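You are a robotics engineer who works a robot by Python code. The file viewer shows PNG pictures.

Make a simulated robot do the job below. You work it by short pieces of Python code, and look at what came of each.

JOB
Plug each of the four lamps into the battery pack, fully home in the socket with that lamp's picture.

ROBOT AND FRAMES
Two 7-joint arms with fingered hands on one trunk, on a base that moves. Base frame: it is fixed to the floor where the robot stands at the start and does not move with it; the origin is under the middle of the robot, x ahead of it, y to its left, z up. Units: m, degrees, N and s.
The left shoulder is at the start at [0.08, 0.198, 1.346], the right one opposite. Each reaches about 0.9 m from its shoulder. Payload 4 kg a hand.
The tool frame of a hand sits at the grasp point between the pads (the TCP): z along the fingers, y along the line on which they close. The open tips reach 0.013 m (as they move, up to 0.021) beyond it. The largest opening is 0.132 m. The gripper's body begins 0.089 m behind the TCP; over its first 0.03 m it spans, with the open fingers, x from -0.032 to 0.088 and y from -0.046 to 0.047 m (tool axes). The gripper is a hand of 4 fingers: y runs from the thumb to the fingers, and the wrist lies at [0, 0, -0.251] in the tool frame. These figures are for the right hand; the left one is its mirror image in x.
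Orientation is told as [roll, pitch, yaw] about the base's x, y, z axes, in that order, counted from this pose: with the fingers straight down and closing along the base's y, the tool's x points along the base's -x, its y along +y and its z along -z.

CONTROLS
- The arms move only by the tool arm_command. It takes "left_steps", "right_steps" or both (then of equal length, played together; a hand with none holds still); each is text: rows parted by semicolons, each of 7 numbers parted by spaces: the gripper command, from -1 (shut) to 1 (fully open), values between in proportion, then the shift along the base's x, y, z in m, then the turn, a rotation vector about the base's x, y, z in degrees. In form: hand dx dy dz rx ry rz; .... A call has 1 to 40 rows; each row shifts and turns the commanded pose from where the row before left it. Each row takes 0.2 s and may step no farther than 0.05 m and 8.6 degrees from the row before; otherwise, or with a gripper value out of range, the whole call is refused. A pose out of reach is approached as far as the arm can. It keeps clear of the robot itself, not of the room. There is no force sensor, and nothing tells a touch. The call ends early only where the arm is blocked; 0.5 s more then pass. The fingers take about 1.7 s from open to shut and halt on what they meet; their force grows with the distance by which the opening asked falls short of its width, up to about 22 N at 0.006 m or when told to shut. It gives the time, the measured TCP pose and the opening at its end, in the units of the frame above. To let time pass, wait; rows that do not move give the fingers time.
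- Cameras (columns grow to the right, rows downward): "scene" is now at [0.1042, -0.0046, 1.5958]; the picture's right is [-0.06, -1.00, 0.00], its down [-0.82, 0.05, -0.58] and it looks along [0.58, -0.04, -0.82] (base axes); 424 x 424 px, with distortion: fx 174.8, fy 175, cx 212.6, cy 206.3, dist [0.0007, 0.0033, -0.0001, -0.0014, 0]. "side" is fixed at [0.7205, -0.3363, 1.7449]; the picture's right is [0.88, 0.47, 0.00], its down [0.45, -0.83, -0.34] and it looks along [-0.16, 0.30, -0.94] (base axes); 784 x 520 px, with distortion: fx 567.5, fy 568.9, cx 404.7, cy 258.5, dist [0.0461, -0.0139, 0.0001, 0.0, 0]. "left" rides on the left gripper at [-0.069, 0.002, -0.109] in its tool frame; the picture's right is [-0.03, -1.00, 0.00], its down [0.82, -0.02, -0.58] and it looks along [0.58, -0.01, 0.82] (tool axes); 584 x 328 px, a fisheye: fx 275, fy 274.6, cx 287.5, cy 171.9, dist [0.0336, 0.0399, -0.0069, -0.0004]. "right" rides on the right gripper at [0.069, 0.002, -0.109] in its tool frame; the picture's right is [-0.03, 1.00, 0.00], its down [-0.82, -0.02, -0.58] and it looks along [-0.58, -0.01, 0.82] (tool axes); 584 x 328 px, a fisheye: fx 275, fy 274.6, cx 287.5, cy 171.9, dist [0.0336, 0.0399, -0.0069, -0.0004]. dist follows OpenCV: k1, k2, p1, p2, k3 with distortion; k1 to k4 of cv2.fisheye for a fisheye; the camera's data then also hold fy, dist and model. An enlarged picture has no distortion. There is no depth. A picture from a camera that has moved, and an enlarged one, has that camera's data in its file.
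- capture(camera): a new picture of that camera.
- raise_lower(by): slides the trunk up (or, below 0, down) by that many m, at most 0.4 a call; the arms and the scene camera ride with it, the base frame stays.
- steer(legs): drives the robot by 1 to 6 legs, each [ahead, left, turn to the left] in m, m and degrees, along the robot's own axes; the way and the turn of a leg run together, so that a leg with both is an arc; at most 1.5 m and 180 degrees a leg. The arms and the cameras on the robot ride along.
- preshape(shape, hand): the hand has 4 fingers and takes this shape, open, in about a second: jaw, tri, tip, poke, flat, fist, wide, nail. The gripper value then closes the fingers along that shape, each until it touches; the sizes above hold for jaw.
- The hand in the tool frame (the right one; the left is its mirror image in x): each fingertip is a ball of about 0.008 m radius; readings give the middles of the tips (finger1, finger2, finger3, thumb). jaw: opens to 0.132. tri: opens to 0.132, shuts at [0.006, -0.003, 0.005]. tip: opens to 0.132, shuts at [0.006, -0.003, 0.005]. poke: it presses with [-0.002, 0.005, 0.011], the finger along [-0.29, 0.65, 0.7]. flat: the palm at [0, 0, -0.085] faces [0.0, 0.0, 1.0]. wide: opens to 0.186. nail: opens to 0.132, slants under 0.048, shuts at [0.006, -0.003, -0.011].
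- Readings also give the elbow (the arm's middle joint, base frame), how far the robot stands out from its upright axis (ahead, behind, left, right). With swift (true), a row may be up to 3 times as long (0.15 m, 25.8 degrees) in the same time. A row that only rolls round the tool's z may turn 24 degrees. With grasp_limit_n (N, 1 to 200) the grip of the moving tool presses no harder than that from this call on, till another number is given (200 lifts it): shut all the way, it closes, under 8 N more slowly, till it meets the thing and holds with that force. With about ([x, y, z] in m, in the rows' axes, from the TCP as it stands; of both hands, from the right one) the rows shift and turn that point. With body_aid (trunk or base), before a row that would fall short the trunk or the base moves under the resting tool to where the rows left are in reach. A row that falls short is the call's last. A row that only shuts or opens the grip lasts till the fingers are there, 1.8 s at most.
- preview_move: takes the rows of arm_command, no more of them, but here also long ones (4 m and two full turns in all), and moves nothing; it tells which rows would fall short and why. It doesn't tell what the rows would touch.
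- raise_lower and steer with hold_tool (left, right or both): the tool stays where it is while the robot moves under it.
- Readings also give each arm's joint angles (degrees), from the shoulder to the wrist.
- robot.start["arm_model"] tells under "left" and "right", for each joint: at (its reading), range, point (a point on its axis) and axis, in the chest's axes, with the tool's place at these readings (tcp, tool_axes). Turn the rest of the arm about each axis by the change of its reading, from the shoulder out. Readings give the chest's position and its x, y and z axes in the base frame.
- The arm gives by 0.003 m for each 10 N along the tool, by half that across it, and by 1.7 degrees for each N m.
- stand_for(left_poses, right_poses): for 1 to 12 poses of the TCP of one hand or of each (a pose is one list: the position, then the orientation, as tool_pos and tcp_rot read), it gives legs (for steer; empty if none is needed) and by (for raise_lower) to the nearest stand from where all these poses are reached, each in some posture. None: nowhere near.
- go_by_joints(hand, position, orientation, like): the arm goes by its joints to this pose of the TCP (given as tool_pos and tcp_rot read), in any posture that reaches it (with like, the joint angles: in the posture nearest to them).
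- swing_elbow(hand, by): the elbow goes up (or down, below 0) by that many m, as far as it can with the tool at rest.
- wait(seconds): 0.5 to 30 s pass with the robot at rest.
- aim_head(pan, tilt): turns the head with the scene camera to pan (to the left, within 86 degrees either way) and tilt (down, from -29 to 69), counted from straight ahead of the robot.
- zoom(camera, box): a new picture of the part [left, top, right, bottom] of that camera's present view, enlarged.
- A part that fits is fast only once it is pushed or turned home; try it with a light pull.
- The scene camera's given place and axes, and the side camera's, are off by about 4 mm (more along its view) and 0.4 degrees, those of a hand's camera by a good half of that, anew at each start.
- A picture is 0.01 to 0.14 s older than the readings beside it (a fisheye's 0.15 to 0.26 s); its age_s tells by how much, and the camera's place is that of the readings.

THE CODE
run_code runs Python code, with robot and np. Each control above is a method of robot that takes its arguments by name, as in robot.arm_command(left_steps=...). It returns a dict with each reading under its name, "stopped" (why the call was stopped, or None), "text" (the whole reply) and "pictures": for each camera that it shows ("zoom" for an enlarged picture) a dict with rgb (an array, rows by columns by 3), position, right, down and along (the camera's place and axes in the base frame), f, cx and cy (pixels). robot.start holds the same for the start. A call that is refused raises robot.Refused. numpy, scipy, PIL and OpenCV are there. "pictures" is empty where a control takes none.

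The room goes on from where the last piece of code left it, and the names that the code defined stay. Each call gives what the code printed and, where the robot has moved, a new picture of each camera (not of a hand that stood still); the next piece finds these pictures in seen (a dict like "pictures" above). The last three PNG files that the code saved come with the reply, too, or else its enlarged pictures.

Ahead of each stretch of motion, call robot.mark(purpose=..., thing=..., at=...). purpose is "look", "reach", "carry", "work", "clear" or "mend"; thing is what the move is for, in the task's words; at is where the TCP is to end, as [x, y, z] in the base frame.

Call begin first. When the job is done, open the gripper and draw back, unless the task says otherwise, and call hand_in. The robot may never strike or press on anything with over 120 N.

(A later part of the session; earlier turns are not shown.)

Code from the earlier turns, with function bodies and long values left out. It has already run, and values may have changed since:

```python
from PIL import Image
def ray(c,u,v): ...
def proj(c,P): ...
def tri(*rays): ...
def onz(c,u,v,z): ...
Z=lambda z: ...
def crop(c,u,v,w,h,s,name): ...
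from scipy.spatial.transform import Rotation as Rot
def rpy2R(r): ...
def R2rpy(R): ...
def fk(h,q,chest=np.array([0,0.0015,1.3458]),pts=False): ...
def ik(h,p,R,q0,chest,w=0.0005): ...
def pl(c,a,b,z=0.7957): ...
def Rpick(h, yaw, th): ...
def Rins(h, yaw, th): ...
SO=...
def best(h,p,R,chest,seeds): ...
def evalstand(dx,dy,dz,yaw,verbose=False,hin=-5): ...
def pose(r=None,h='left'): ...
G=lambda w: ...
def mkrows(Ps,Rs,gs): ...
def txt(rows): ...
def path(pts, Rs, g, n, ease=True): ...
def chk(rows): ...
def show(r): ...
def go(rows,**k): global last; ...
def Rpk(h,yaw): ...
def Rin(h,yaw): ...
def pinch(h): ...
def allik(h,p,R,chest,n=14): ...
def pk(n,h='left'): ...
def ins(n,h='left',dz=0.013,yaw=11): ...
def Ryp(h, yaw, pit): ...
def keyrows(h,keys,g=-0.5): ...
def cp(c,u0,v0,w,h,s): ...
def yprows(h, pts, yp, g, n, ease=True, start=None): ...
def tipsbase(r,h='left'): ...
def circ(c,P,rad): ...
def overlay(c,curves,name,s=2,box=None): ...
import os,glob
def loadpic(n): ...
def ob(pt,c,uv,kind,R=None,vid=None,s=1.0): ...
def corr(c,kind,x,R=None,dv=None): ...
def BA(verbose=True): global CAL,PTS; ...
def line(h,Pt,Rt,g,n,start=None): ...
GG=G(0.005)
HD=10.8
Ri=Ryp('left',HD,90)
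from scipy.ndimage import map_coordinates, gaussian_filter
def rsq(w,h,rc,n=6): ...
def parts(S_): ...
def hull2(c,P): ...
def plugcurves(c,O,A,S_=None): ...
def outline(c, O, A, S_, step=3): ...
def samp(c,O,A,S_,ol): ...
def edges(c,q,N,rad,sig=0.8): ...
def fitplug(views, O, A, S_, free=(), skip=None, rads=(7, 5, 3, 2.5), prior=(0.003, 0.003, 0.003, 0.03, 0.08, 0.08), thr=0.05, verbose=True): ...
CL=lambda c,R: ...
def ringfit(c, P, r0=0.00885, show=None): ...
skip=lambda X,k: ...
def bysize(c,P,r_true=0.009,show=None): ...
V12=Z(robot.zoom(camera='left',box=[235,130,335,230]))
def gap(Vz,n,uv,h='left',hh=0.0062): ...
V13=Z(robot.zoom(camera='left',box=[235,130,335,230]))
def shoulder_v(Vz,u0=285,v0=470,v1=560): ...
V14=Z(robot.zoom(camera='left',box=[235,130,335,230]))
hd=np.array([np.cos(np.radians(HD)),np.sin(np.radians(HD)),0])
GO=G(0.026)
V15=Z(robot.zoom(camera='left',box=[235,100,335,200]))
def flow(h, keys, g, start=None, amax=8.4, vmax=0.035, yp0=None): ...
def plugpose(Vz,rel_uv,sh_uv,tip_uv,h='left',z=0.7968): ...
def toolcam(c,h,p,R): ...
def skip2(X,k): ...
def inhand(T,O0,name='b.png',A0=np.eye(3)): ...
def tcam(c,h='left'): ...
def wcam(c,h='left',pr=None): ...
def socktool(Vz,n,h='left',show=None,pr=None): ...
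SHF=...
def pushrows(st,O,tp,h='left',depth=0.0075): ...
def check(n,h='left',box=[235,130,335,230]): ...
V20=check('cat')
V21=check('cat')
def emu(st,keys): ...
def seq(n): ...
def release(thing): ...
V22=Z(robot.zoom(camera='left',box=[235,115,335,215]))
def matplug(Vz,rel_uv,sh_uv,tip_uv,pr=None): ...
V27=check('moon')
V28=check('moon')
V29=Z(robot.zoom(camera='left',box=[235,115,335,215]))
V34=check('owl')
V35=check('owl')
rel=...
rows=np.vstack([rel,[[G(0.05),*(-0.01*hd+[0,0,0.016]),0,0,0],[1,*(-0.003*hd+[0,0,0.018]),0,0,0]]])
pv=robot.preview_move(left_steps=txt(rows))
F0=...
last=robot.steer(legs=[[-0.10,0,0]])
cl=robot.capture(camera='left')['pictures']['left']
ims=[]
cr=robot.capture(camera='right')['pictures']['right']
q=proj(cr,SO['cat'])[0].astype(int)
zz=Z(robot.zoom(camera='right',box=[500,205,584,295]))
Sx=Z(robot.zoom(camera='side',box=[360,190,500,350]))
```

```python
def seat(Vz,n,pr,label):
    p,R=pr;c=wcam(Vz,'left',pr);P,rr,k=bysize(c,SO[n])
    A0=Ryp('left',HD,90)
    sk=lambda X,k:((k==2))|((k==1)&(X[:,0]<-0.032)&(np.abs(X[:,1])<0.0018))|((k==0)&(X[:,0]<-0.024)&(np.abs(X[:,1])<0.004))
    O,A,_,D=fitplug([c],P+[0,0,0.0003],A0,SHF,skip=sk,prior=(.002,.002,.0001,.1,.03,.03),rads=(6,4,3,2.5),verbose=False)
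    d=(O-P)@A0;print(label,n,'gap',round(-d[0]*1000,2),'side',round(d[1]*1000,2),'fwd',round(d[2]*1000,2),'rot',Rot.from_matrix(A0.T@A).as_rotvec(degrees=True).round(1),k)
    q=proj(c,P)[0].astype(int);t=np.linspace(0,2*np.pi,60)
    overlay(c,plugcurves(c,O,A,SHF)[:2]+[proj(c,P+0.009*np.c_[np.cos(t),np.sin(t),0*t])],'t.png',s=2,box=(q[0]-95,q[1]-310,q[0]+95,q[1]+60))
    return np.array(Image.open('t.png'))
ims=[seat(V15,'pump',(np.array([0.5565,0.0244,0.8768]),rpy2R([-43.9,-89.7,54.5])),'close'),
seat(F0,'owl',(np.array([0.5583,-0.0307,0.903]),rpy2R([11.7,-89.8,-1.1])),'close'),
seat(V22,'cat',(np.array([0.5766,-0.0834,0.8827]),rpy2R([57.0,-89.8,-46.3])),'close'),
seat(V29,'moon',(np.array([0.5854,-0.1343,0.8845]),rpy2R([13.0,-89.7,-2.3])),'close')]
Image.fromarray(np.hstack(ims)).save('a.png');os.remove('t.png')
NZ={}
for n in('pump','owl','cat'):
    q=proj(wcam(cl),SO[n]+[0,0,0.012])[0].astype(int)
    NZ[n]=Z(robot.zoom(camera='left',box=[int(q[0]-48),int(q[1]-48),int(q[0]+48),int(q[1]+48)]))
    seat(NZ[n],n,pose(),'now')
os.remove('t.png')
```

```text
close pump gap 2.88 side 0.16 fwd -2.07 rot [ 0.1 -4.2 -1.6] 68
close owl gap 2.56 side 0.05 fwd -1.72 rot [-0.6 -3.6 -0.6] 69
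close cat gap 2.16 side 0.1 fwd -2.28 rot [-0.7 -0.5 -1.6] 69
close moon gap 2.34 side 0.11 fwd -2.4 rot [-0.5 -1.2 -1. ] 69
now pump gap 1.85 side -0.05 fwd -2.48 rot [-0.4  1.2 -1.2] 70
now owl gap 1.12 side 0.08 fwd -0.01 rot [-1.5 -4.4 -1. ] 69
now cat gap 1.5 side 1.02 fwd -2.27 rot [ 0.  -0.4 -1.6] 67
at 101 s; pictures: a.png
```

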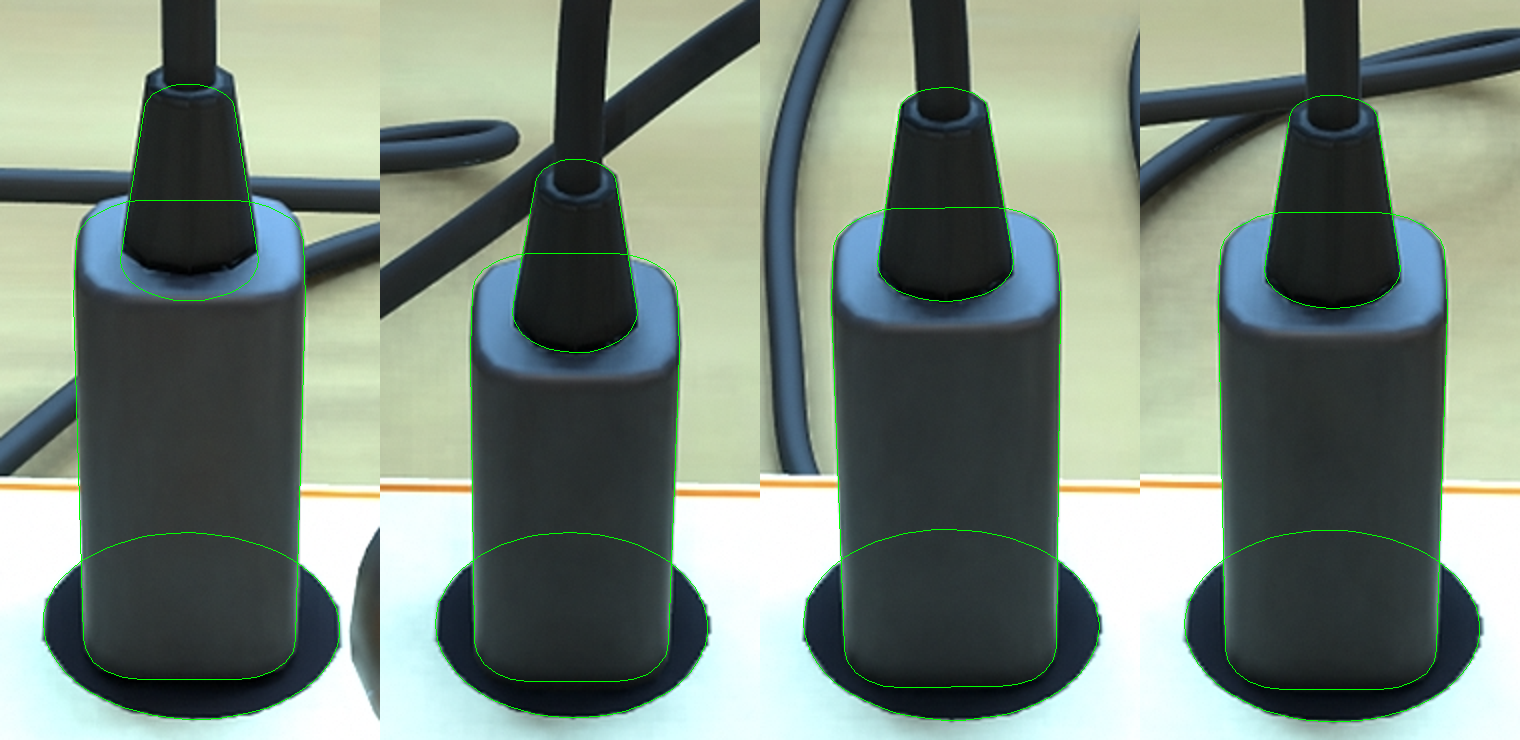

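```python
def seat2(Vz,n,pr,label):
    p,R=pr;c=wcam(Vz,'left',pr);P,rr,k=bysize(c,SO[n]);sd=np.cross([0,0,1],hd)
    zs=np.arange(-0.001,0.004,0.00002);g=Vz['rgb'].astype(float);g=g[...,0]+g[...,1];pr_=0
    for y in np.linspace(-0.002,0.002,15):
        q=proj(c,P-0.0062*hd+y*sd+np.outer(zs,[0,0,1]));pr_=pr_+map_coordinates(g,[q[:,1],q[:,0]],order=1)
    d=np.diff(gaussian_filter(np.log(pr_/15+5),4));i=d[15:].argmax()+15
    print(label,n,'gap mm',round(zs[i]*1000,2))
for V_,n,pp,rr in((V15,'pump',[0.5565,0.0244,0.8768],[-43.9,-89.7,54.5]),(F0,'owl',[0.5583,-0.0307,0.903],[11.7,-89.8,-1.1]),(V22,'cat',[0.5766,-0.0834,0.8827],[57.0,-89.8,-46.3]),(V29,'moon',[0.5854,-0.1343,0.8845],[13.0,-89.7,-2.3])):
    seat2(V_,n,(np.array(pp),rpy2R(rr)),'released')
for n in NZ: seat2(NZ[n],n,pose(),'now')
for V_,n,pp,lab in((V12,'pump',[0.5879,0.0288,0.8653],'press1'),(V13,'pump',[0.59,0.0285,0.8644],'press2'),(V14,'pump',[0.5891,0.0293,0.8652],'pull'),(V20,'cat',[0.608,-0.0783,0.8622],'press'),(V21,'cat',[0.609,-0.078,0.8614],'pull'),(V27,'moon',[0.6175,-0.1309,0.8636],'press'),(V28,'moon',[0.6173,-0.1311,0.8646],'pull'),(V34,'owl',[0.6001,-0.0244,0.8615],'press'),(V35,'owl',[0.5997,-0.0235,0.8618],'pull')):
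    seat2(V_,n,(np.array(pp),Ri),lab)
ims=[]
for n in NZ:
    c=wcam(NZ[n]);qq=proj(c,SO[n])[0].astype(int)
    im=np.array(Image.fromarray(NZ[n]['rgb']).crop((qq[0]-60,qq[1]-45,qq[0]+60,qq[1]+45)).resize((480,360),Image.BICUBIC))
    ims.append((255*(im/255.)**0.6).astype(np.uint8))
Image.fromarray(np.hstack(ims)).save('a.png')
```

```text
released pump gap mm 0.64
released owl gap mm -0.18
released cat gap mm 0.0
released moon gap mm -0.08
now pump gap mm 0.4
now owl gap mm 0.7
now cat gap mm 0.1
press1 pump gap mm 0.52
press2 pump gap mm 0.22
pull pump gap mm 0.22
press cat gap mm 0.22
pull cat gap mm 0.12
press moon gap mm -0.02
pull moon gap mm 0.14
press owl gap mm 0.18
pull owl gap mm 0.22
at 101 s; pictures: a.png
```

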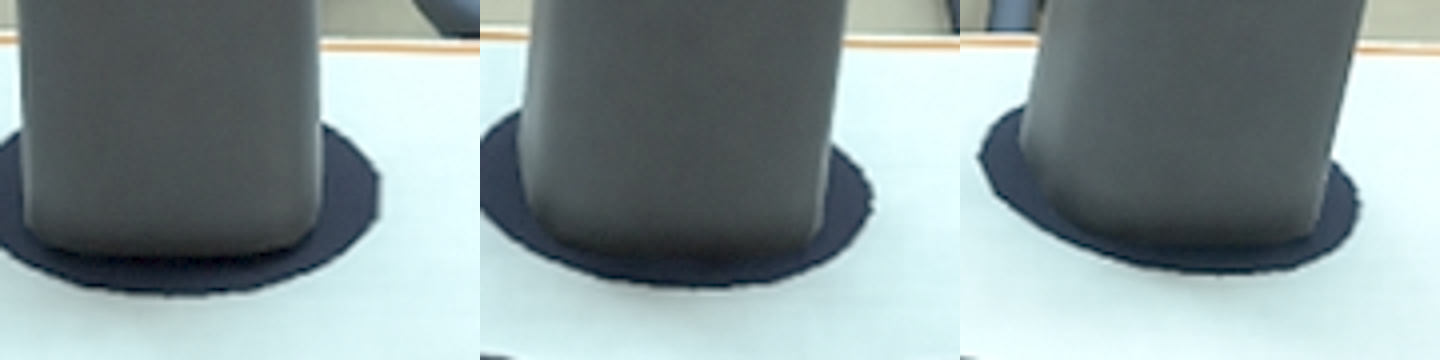

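```python
p,R=pose()
Pq=SO['pump']-Ri@np.array([0.0375,0.0003,0.0057])
pre=Pq-0.022*hd+[0,0,0.002]
rows=flow('left',[(None,HD,90),([0.515,0.012,0.884],HD,90),(pre,HD,90)],[(0,1),(0.3,GO),(1,GO)],vmax=0.014)
chk(rows);pv=robot.preview_move(left_steps=txt(np.vstack([rows,[[GO,*(Pq-pre),0,0,0],[GO,0,0,-0.01,0,0,0]]])));print(pv['text'])
if pv['text'].startswith('every'):
    robot.mark(purpose='reach',thing='plug of the pumpkin lamp, to press it fully home',at=[float(x) for x in Pq])
    r=go(rows)
    V36=Z(robot.zoom(camera='left',box=[235,115,335,215]));st=socktool(V36,'pump');seat2(V36,'pump',pose(),'before')
```

```text
rows 10 max step 0.0131 max turn 0.22
left hand would fall short: row 5, 6, 7, 8, 9, 10, 11 (row 5: the arm would meet the robot's body; short by 0.005 m and 0.0 degrees; the last pose is in reach with the trunk moved by 0.05 m; with body_aid the robot looks for a place from which the rows are in reach)
left fingertips at the last pose, as now bent (base frame): [[0.584, 0.101, 0.872], [0.584, 0.101, 0.836], [0.611, -0.044, 0.836], [0.612, -0.044, 0.872]]
at 101 s; pictures: scene, side
```

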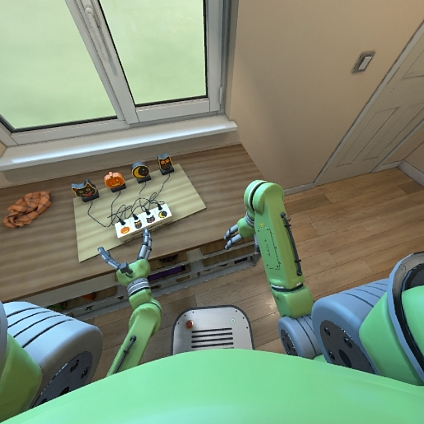

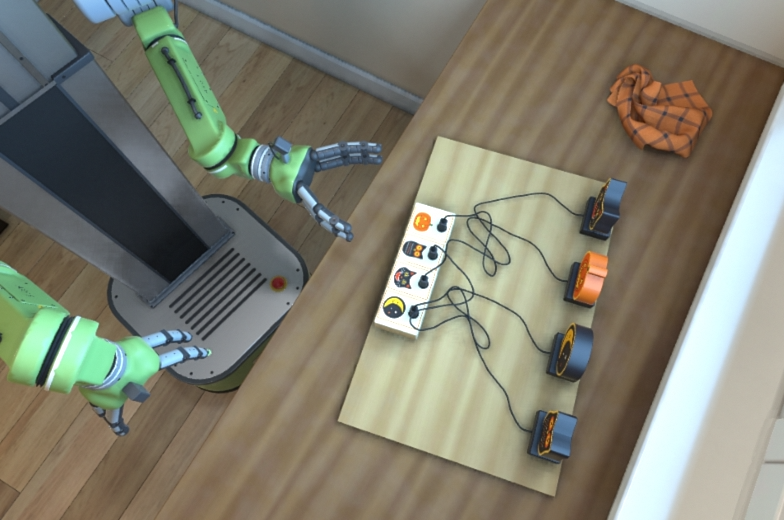

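```python
b=last['robot x, y, heading'];print(b)
tgt=(0.10,-0.155,b[2])
keys=emu(tgt,[([0.55,0.022,0.885],HD,90),(pre,HD,90),(Pq,HD,90),(Pq+[0,0,-0.012],HD,90),(Pq-0.043*hd+[0,0,0.04],HD,90)])
t_=robot.preview_move(left_steps=txt(keyrows('left',keys)))['text'];print(t_)
if t_.startswith('every'):
    robot.mark(purpose='reach',thing='plug of the pumpkin lamp, to press it fully home',at=[float(x) for x in Pq])
    d=Rot.from_euler('z',-b[2],degrees=True).apply([tgt[0]-b[0],tgt[1]-b[1],0])
    last=robot.steer(legs=[[float(d[0]),float(d[1]),0]]);show(last)
    p,R=pose()
    rows=flow('left',[(None,HD,90),(0.45*p+0.55*pre+[-0.004,0,0.002],HD,90),(pre,HD,90)],GO,vmax=0.009)
    chk(rows);pv=robot.preview_move(left_steps=txt(rows));print(pv['text'])
```

```text
[0.0272, -0.1886, -14.1]
every row is in reach
left fingertips at the last pose, as now bent (base frame): [[0.469, 0.059, 0.922], [0.469, 0.059, 0.886], [0.496, -0.086, 0.886], [0.497, -0.086, 0.922]]
stopped None t 102.7 pos [0.5342, 0.0275, 0.9022] rot [1.9, -90.0, 8.7] w 0.1316
tips [[-0.0184, 0.0745, 0.0058], [0.0179, 0.0739, 0.0063], [0.0179, -0.0743, 0.005], [-0.0171, -0.074, 0.006]] q [-19.1, -49.9, 2.3, 129.7, 68.4, 51.5, -2.3] chest [0.105, -0.1555, 1.2275]
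rows 7 max step 0.008 max turn 0.2
every row is in reach
left fingertips at the last pose, as now bent (base frame): [[0.56, 0.097, 0.885], [0.56, 0.097, 0.849], [0.587, -0.049, 0.848], [0.588, -0.049, 0.884]]
at 103 s; pictures: scene, right, left, side
```

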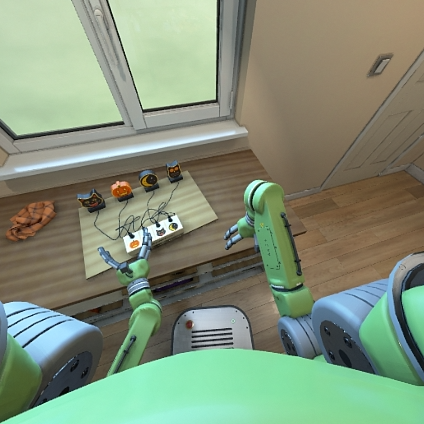

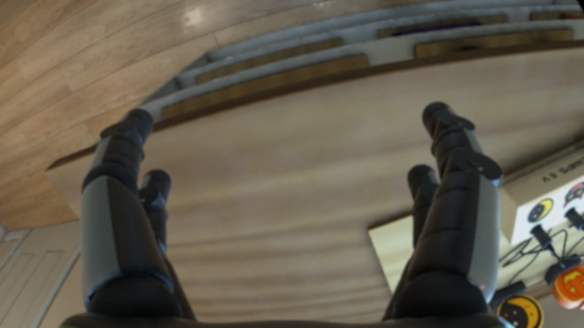

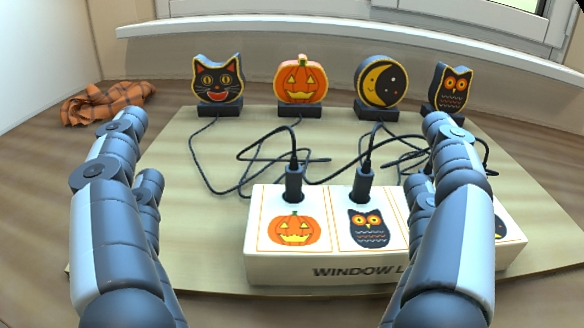

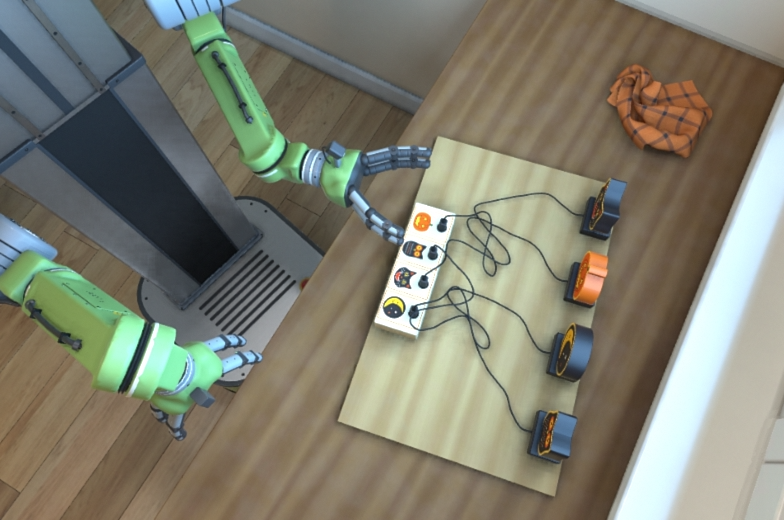

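```python
p,R=pose();pre=Pq-0.025*hd+[0,0,0.002]
rows=flow('left',[(None,HD,90),(0.45*p+0.55*pre+[-0.005,0,0.002],HD,90),(pre,HD,90)],GO,vmax=0.0065)
r=go(rows)
V36=Z(robot.zoom(camera='left',box=[235,115,335,215]));st=socktool(V36,'pump');seat2(V36,'pump',pose(),'before')
```

```text
rows 9 max step 0.0058 max turn 0.2
stopped None t 105.1 pos [0.5649, 0.0214, 0.8669] rot [21.4, -89.7, -10.8] w 0.026
tips [[-0.0182, 0.014, 0.0027], [0.018, 0.0144, 0.0034], [0.0179, -0.0143, 0.0034], [-0.0182, -0.0195, 0.0045]] q [-11.2, -42.4, 1.4, 121.4, 66.0, 42.7, 4.9] chest [0.1041, -0.155, 1.2281]
socket by size [0.5938 0.0292 0.8281] 33 tool [0.0387 0.0022 0.03  ]
before pump gap mm 0.42
at 105 s; pictures: scene, left, side, 209_zoom.png
```

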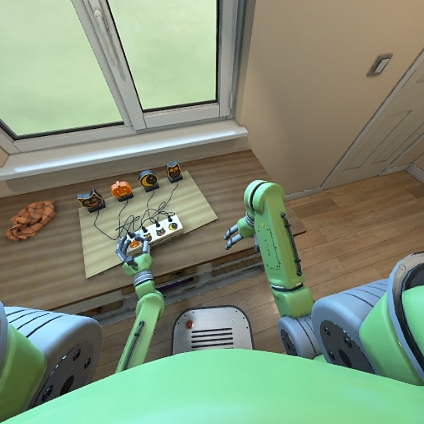

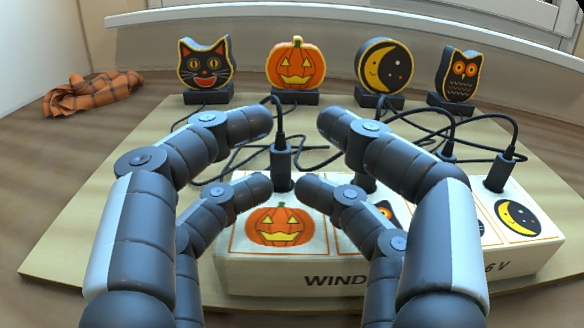

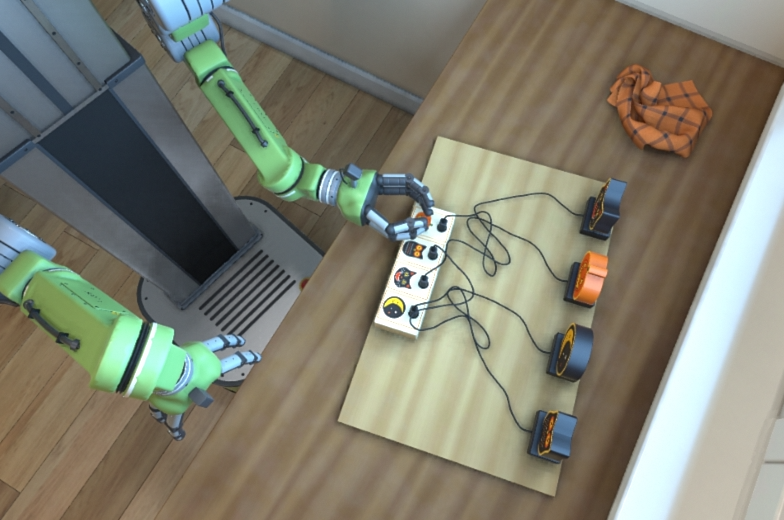

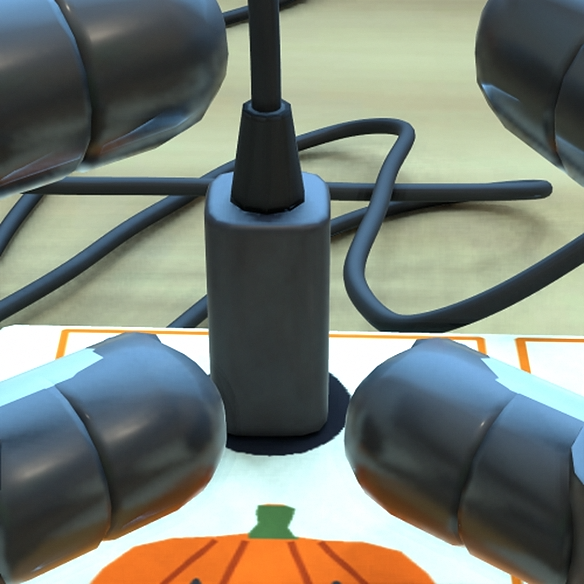

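```python
p,R=pose();e=st-np.array([0.0372,0.0003,0.0057]);print(e)
GW=G(0.032)
r=go(np.array([[GW,*(R@[e[0],e[1],0.004]),0,0,0],[GW,0,0,0,0,0,0]]))
t_=np.array(last['left_fingertips'])
if np.abs(t_[:,1]).min()>0.0185:
    f=R@[0,0,e[2]-0.004]
    r=go(np.array([[GW,*(f*0.45),0,0,0],[GW,*(f*0.35),0,0,0],[GO,*(f*0.2),0,0,0]]))
    V37=Z(robot.zoom(camera='left',box=[235,130,335,230]));st=socktool(V37,'pump')
```

```text
[0.0015 0.0019 0.0243]
rows 2 max step 0.0047 max turn 0.0
stopped None t 105.6 pos [0.5687, 0.0253, 0.8654] rot [26.1, -89.8, -15.4] w 0.0314
tips [[-0.0185, 0.024, 0.0058], [0.0183, 0.0234, 0.0047], [0.0177, -0.0231, 0.0046], [-0.0179, -0.0243, 0.0043]] q [-8.6, -41.9, 1.3, 121.0, 65.6, 39.9, 6.7] chest [0.1041, -0.1551, 1.2281]
rows 3 max step 0.0091 max turn 0.0
stopped None t 106.7 pos [0.5882, 0.0289, 0.8647] rot [7.2, -89.8, 3.5] w 0.0265
tips [[-0.0178, 0.0178, 0.0044], [0.0179, 0.0192, 0.0041], [0.0184, -0.0171, 0.0041], [-0.0179, -0.0183, 0.004]] q [-3.4, -39.4, 2.2, 119.4, 67.2, 33.6, 7.6] chest [0.1042, -0.155, 1.2281]
socket by size [0.5947 0.0304 0.8273] 69 tool [0.0374 0.0002 0.0068]
at 107 s; pictures: scene, left, side, 213_zoom.png
```

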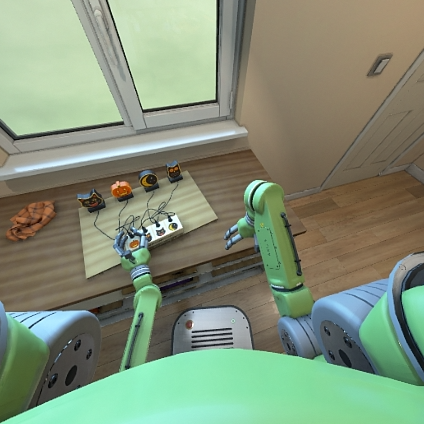

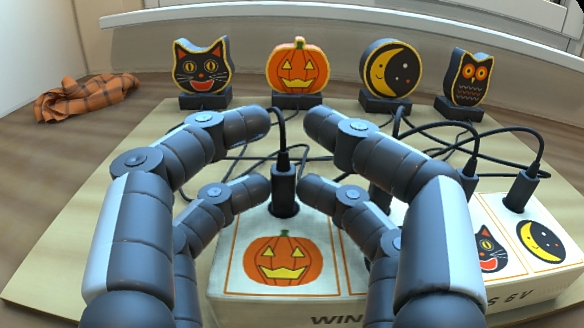

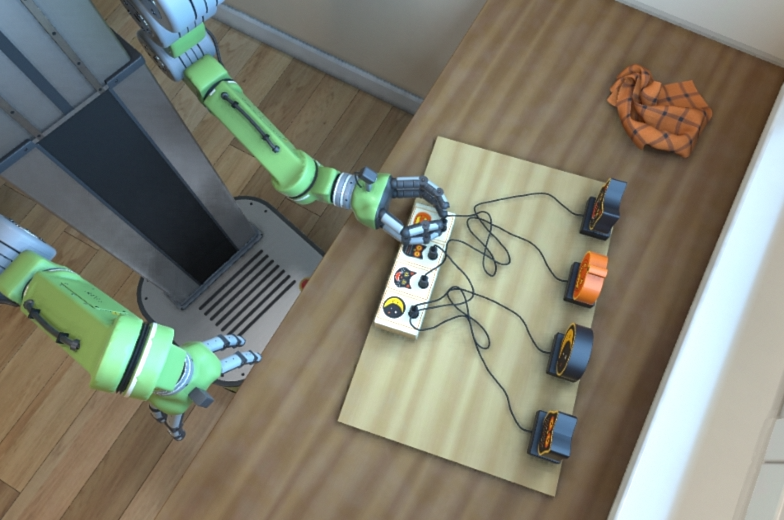

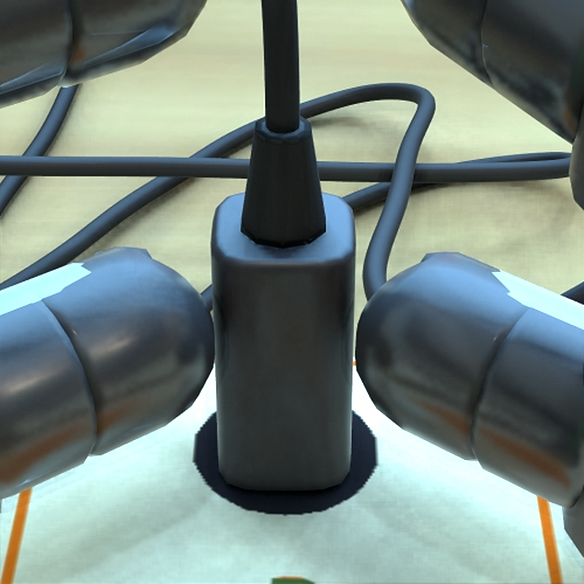

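```python
robot.mark(purpose='work',thing='pumpkin plug, press fully home',at=[0.589,0.029,0.862])
r=go(np.array([[GO,*(0.001*hd),0,0,0],[GG,0,0,0,0,0,0],[GG,0,0,0,0,0,0]]+[[GG,0.0001,0,-0.0026,0,0,0]]*4+[[GG,0,0,0,0,0,0]]))
V38=check('pump');seat2(V38,'pump',pose(),'pressed')
```

```text
rows 8 max step 0.0026 max turn 0.0
stopped None t 110.2 pos [0.5891, 0.0289, 0.8602] rot [173.8, -89.6, -163.0] w 0.0079
tips [[-0.0185, 0.0044, 0.0012], [0.0188, 0.0111, 0.0045], [0.0182, -0.0111, 0.0046], [-0.0188, -0.0072, 0.0033]] q [-3.2, -38.5, 1.5, 118.2, 64.7, 33.8, 10.1] chest [0.1025, -0.1564, 1.2275]
socket by size [0.5951 0.0308 0.8269] 47 tool [0.0333 0.0007 0.006 ]
shoulder v 466.5 ring v 488.5 gap mm 0.13
pressed pump gap mm 0.14
at 110 s; pictures: scene, left, side, 216_zoom.png
```

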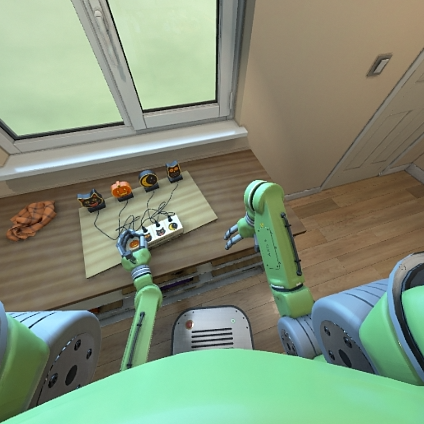

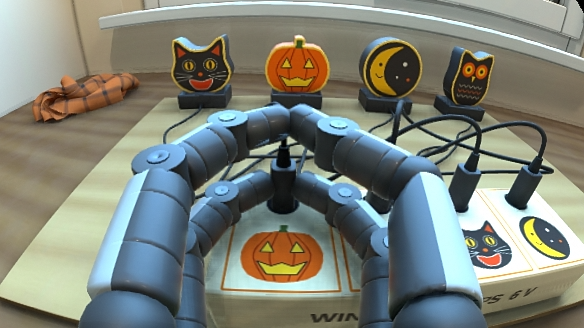

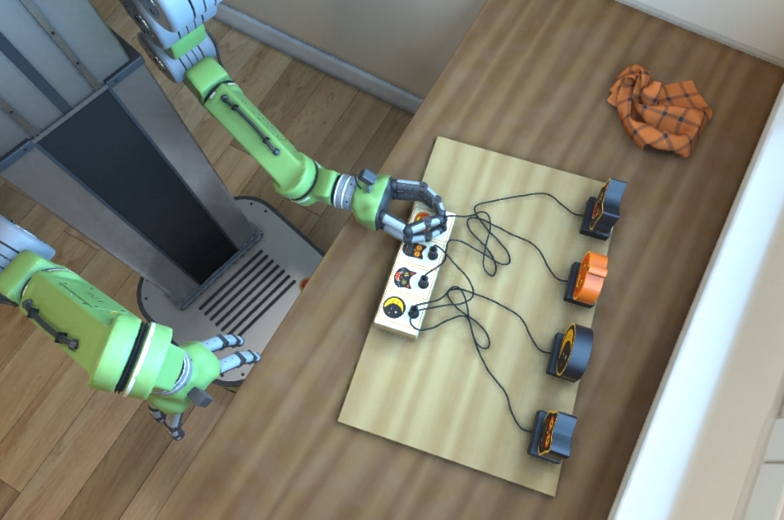

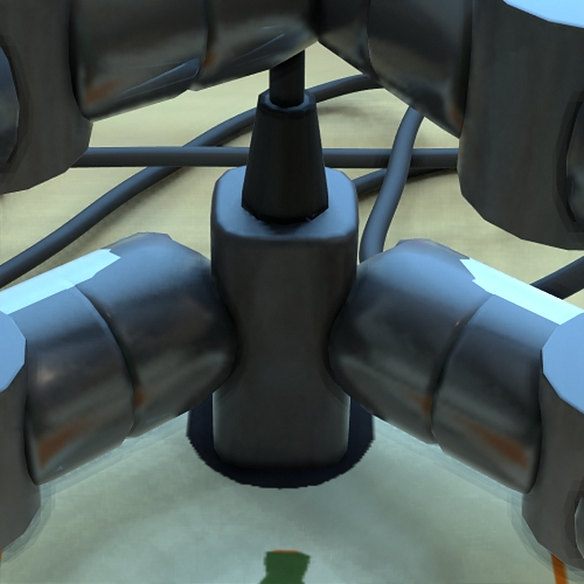

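```python
r=go(np.array([[GG,-0.0003,0,0.0045,0,0,0],[GG,0,0,0.0038,0,0,0],[GG,0,0,0,0,0,0]]))
V39=check('pump');seat2(V39,'pump',pose(),'pull')
ims=[]
for V_ in (V13,V14,V38,V39):
    c=wcam(V_);im=np.array(Image.fromarray(V_['rgb']).crop((185,400,385,540)).resize((400,280),Image.BICUBIC));ims.append((255*(im/255.)**0.6).astype(np.uint8))
ims2=[]
for V_ in (V20,V21,V34,V35):
    im=np.array(Image.fromarray(V_['rgb']).crop((185,400,385,540)).resize((400,280),Image.BICUBIC));ims2.append((255*(im/255.)**0.6).astype(np.uint8))
Image.fromarray(np.vstack([np.hstack(ims),np.hstack(ims2)])).save('a.png')
```

```text
rows 3 max step 0.0045 max turn 0.0
stopped None t 111.3 pos [0.5889, 0.029, 0.8634] rot [10.0, -89.8, 0.7] w 0.0041
tips [[-0.0177, 0.0098, 0.0042], [0.0174, 0.0133, 0.0065], [0.0184, -0.0134, 0.0067], [-0.0183, -0.0112, 0.0049]] q [-3.2, -39.3, 2.3, 119.0, 67.2, 33.3, 7.8] chest [0.1024, -0.1543, 1.2277]
socket by size [0.5946 0.0305 0.828 ] 69 tool [0.0354 0.0004 0.006 ]
shoulder v 484.5 ring v 506.1 gap mm 0.04
pull pump gap mm 0.0
at 111 s; pictures: scene, left, side, a.png
```

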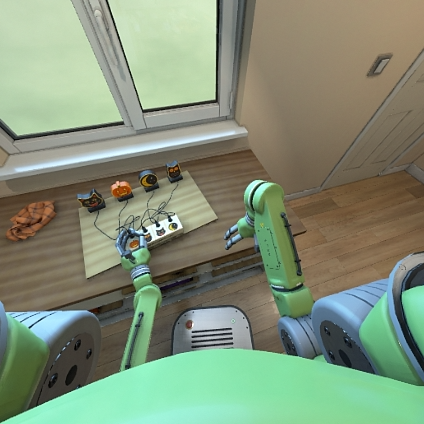

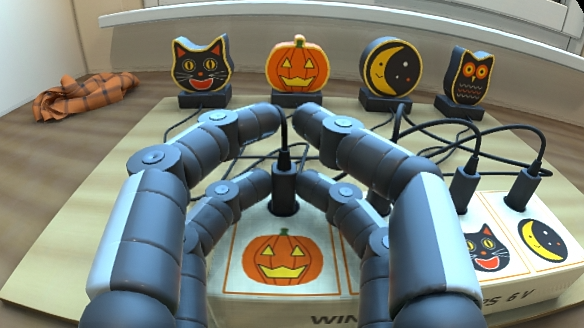

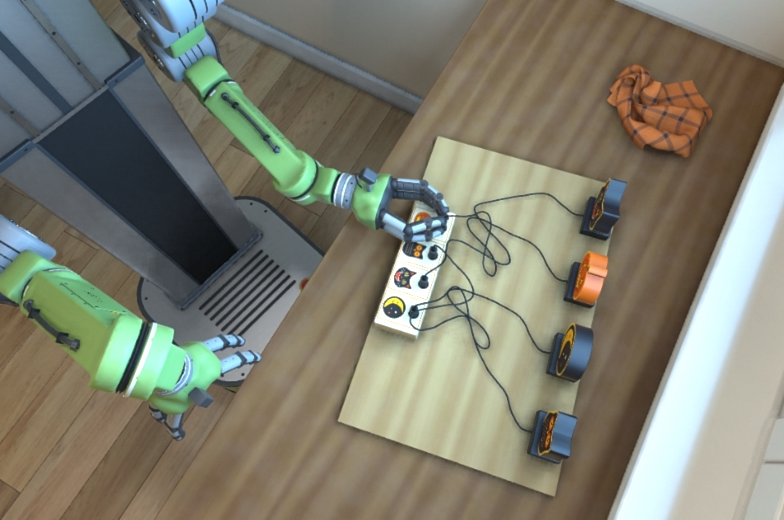

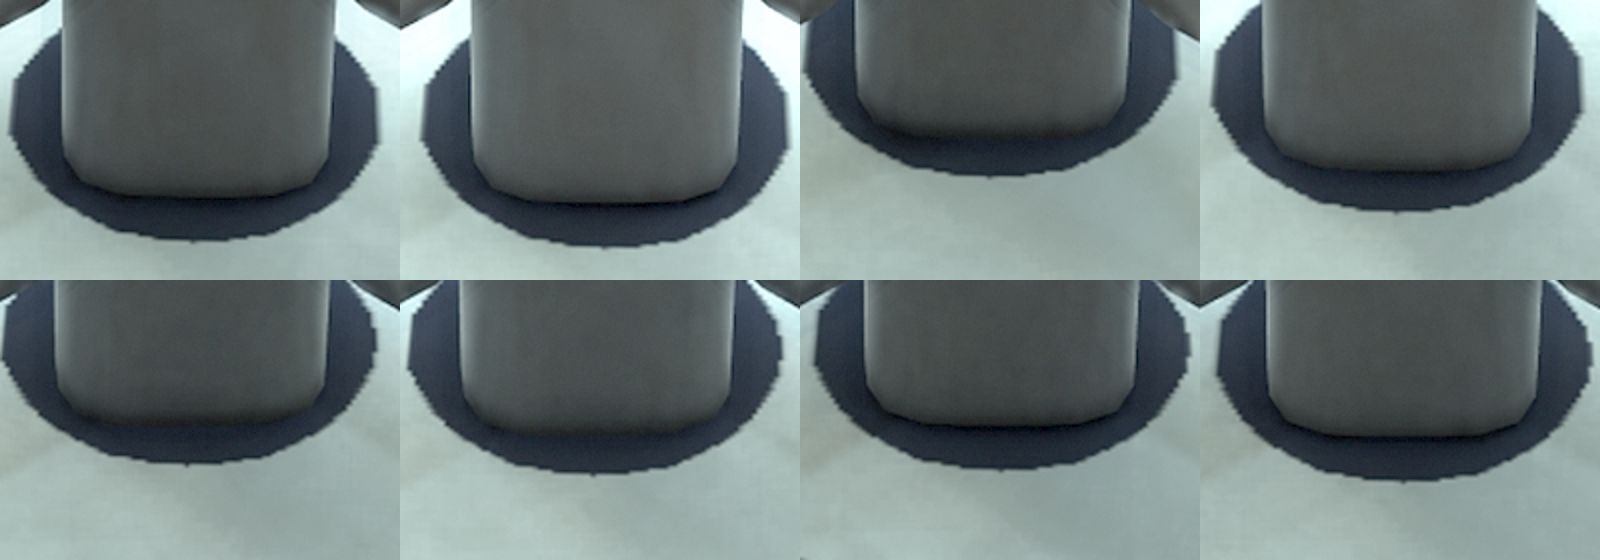

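```python
rel=np.array([[GO,0,0,0,0,0,0],[GO,0,0,0,0,0,0],[GO,*(-0.012*hd+[0,0,0.001]),0,0,0],[GO,*(-0.018*hd+[0,0,0.006]),0,0,0],[G(0.05),*(-0.01*hd+[0,0,0.016]),0,0,0],[1,*(-0.003*hd+[0,0,0.018]),0,0,0]])
pv=robot.preview_move(left_steps=txt(rel));print(pv['text'])
if pv['text'].startswith('every'):
    robot.mark(purpose='clear',thing='plug of the pumpkin lamp',at=[0.45,0.02,0.904])
    r=go(rel)
    V40=Z(robot.zoom(camera='left',box=[235,125,335,225]));seat2(V40,'pump',pose(),'released')
    d=Rot.from_euler('z',14,degrees=True).apply([-0.095,-0.04,0])
    last=robot.steer(legs=[[float(d[0]),float(d[1]),0]]);show(last)
    cl=robot.capture(camera='left')['pictures']['left'];ims=[]
    for n in('pump','owl','cat','moon'):
        q=proj(wcam(cl),SO[n]+[0,0,0.012])[0].astype(int)
        zz=Z(robot.zoom(camera='left',box=[int(q[0]-48),int(q[1]-48),int(q[0]+48),int(q[1]+48)]))
        c=wcam(zz);qq=proj(c,SO[n]+[0,0,0.014])[0].astype(int)
        ims.append(np.array(Image.fromarray(zz['rgb']).crop((qq[0]-85,qq[1]-150,qq[0]+85,qq[1]+130)).resize((340,560),Image.BICUBIC)))
        try: seat2(zz,n,pose(),'final')
        except Exception as ex: print(n,'hidden')
    Image.fromarray(np.hstack(ims)).save('a.png');Image.fromarray(V40['rgb']).save('b.png')
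    Image.fromarray(Z(robot.zoom(camera='side',box=[360,150,660,480]))['rgb']).save('c.png')
```

```text
every row is in reach
left fingertips at the last pose, as now bent (base frame): [[0.551, 0.031, 0.922], [0.551, 0.035, 0.886], [0.556, 0.009, 0.886], [0.555, 0.011, 0.922]]
rows 6 max step 0.019 max turn 0.0
stopped None t 113.5 pos [0.5462, 0.0211, 0.9045] rot [7.1, -89.8, 3.5] w 0.0804
tips [[-0.0182, 0.0477, 0.006], [0.0187, 0.0468, 0.006], [0.0182, -0.0462, 0.0067], [-0.0181, -0.0479, 0.0066]] q [-17.2, -48.6, 4.5, 128.3, 71.1, 49.0, -4.5] chest [0.1025, -0.154, 1.2277]
released pump gap mm 0.06
stopped None t 115.5 pos [0.45, -0.0204, 0.9046] rot [57.1, -89.9, -46.6] w 0.1313
tips [[-0.0178, 0.0736, 0.0052], [0.0176, 0.0747, 0.0051], [0.018, -0.0745, 0.0051], [-0.0178, -0.0739, 0.0053]] q [-17.2, -48.6, 4.5, 128.3, 70.9, 49.0, -4.4] chest [0.0058, -0.1954, 1.2284]
final pump gap mm 0.14
final owl gap mm 0.48
final cat gap mm 0.18
final moon gap mm 0.18
at 115 s; pictures: scene, right, left, side, a.png, b.png, c.png
```

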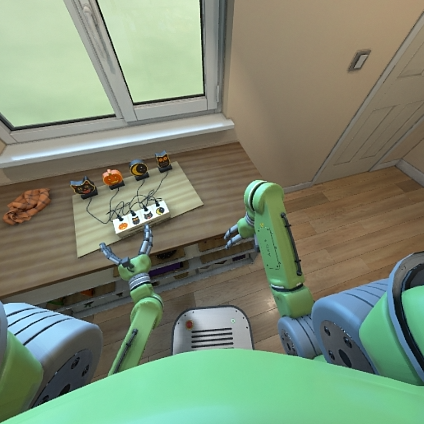

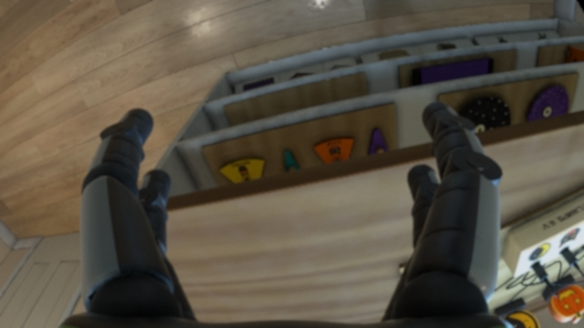

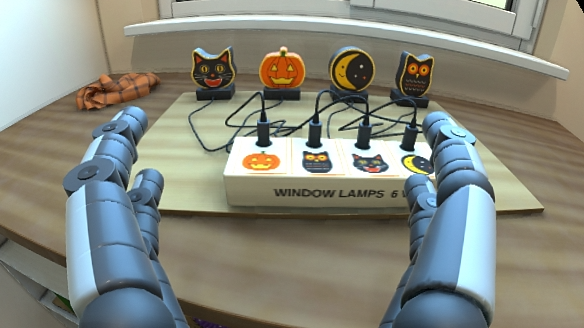

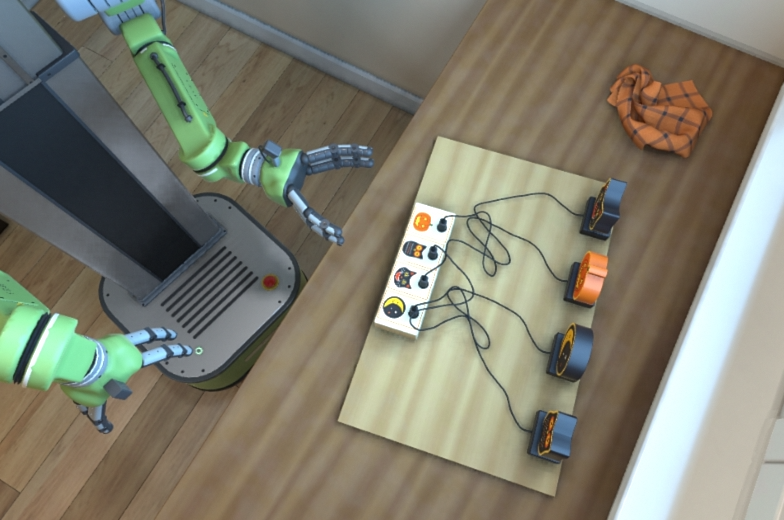

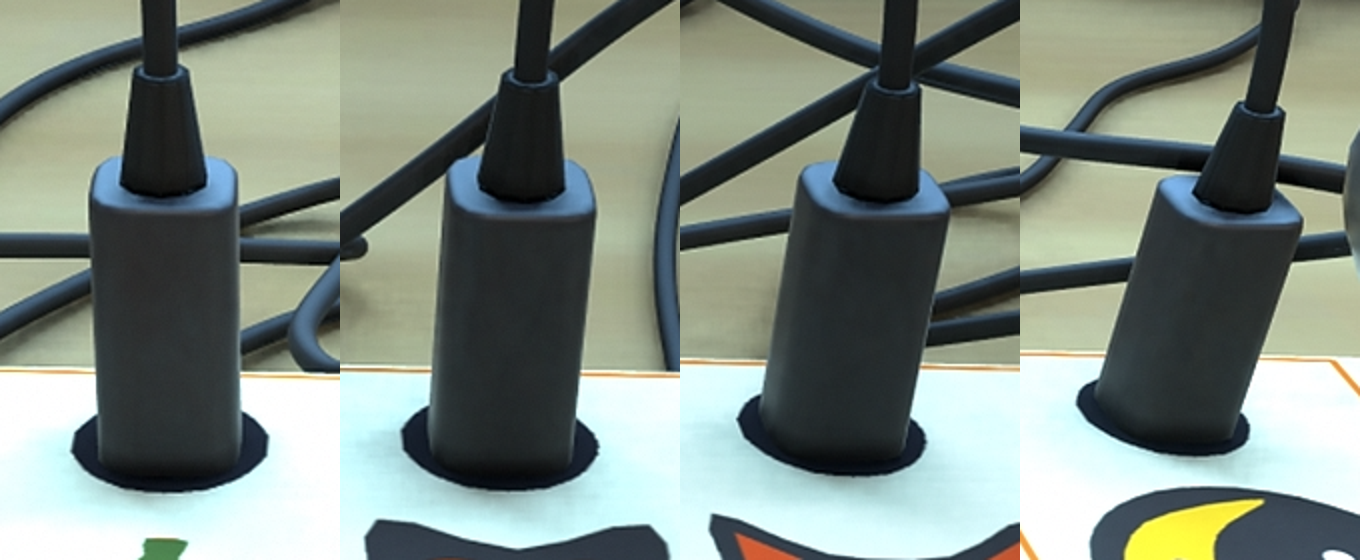

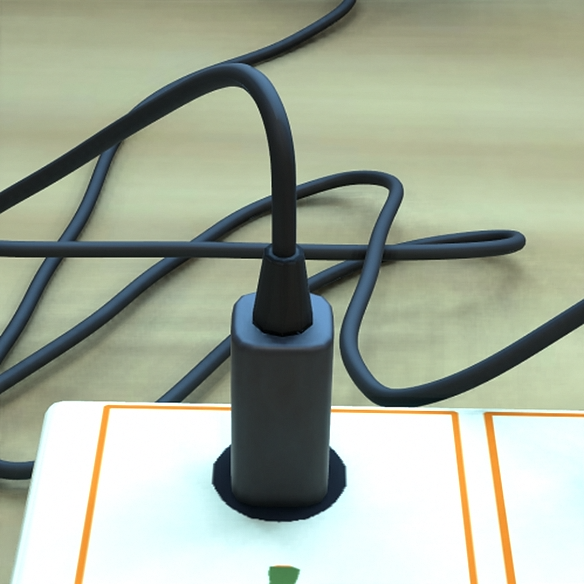

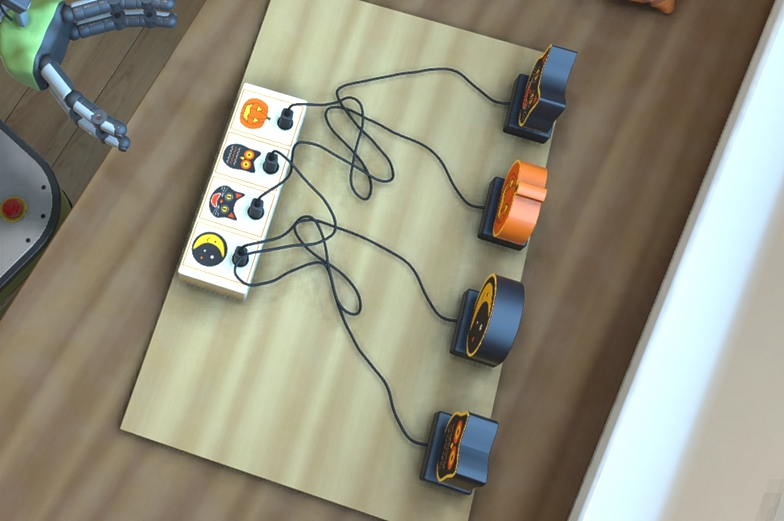

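Request:
hand_in()

```text
Handed in.
```

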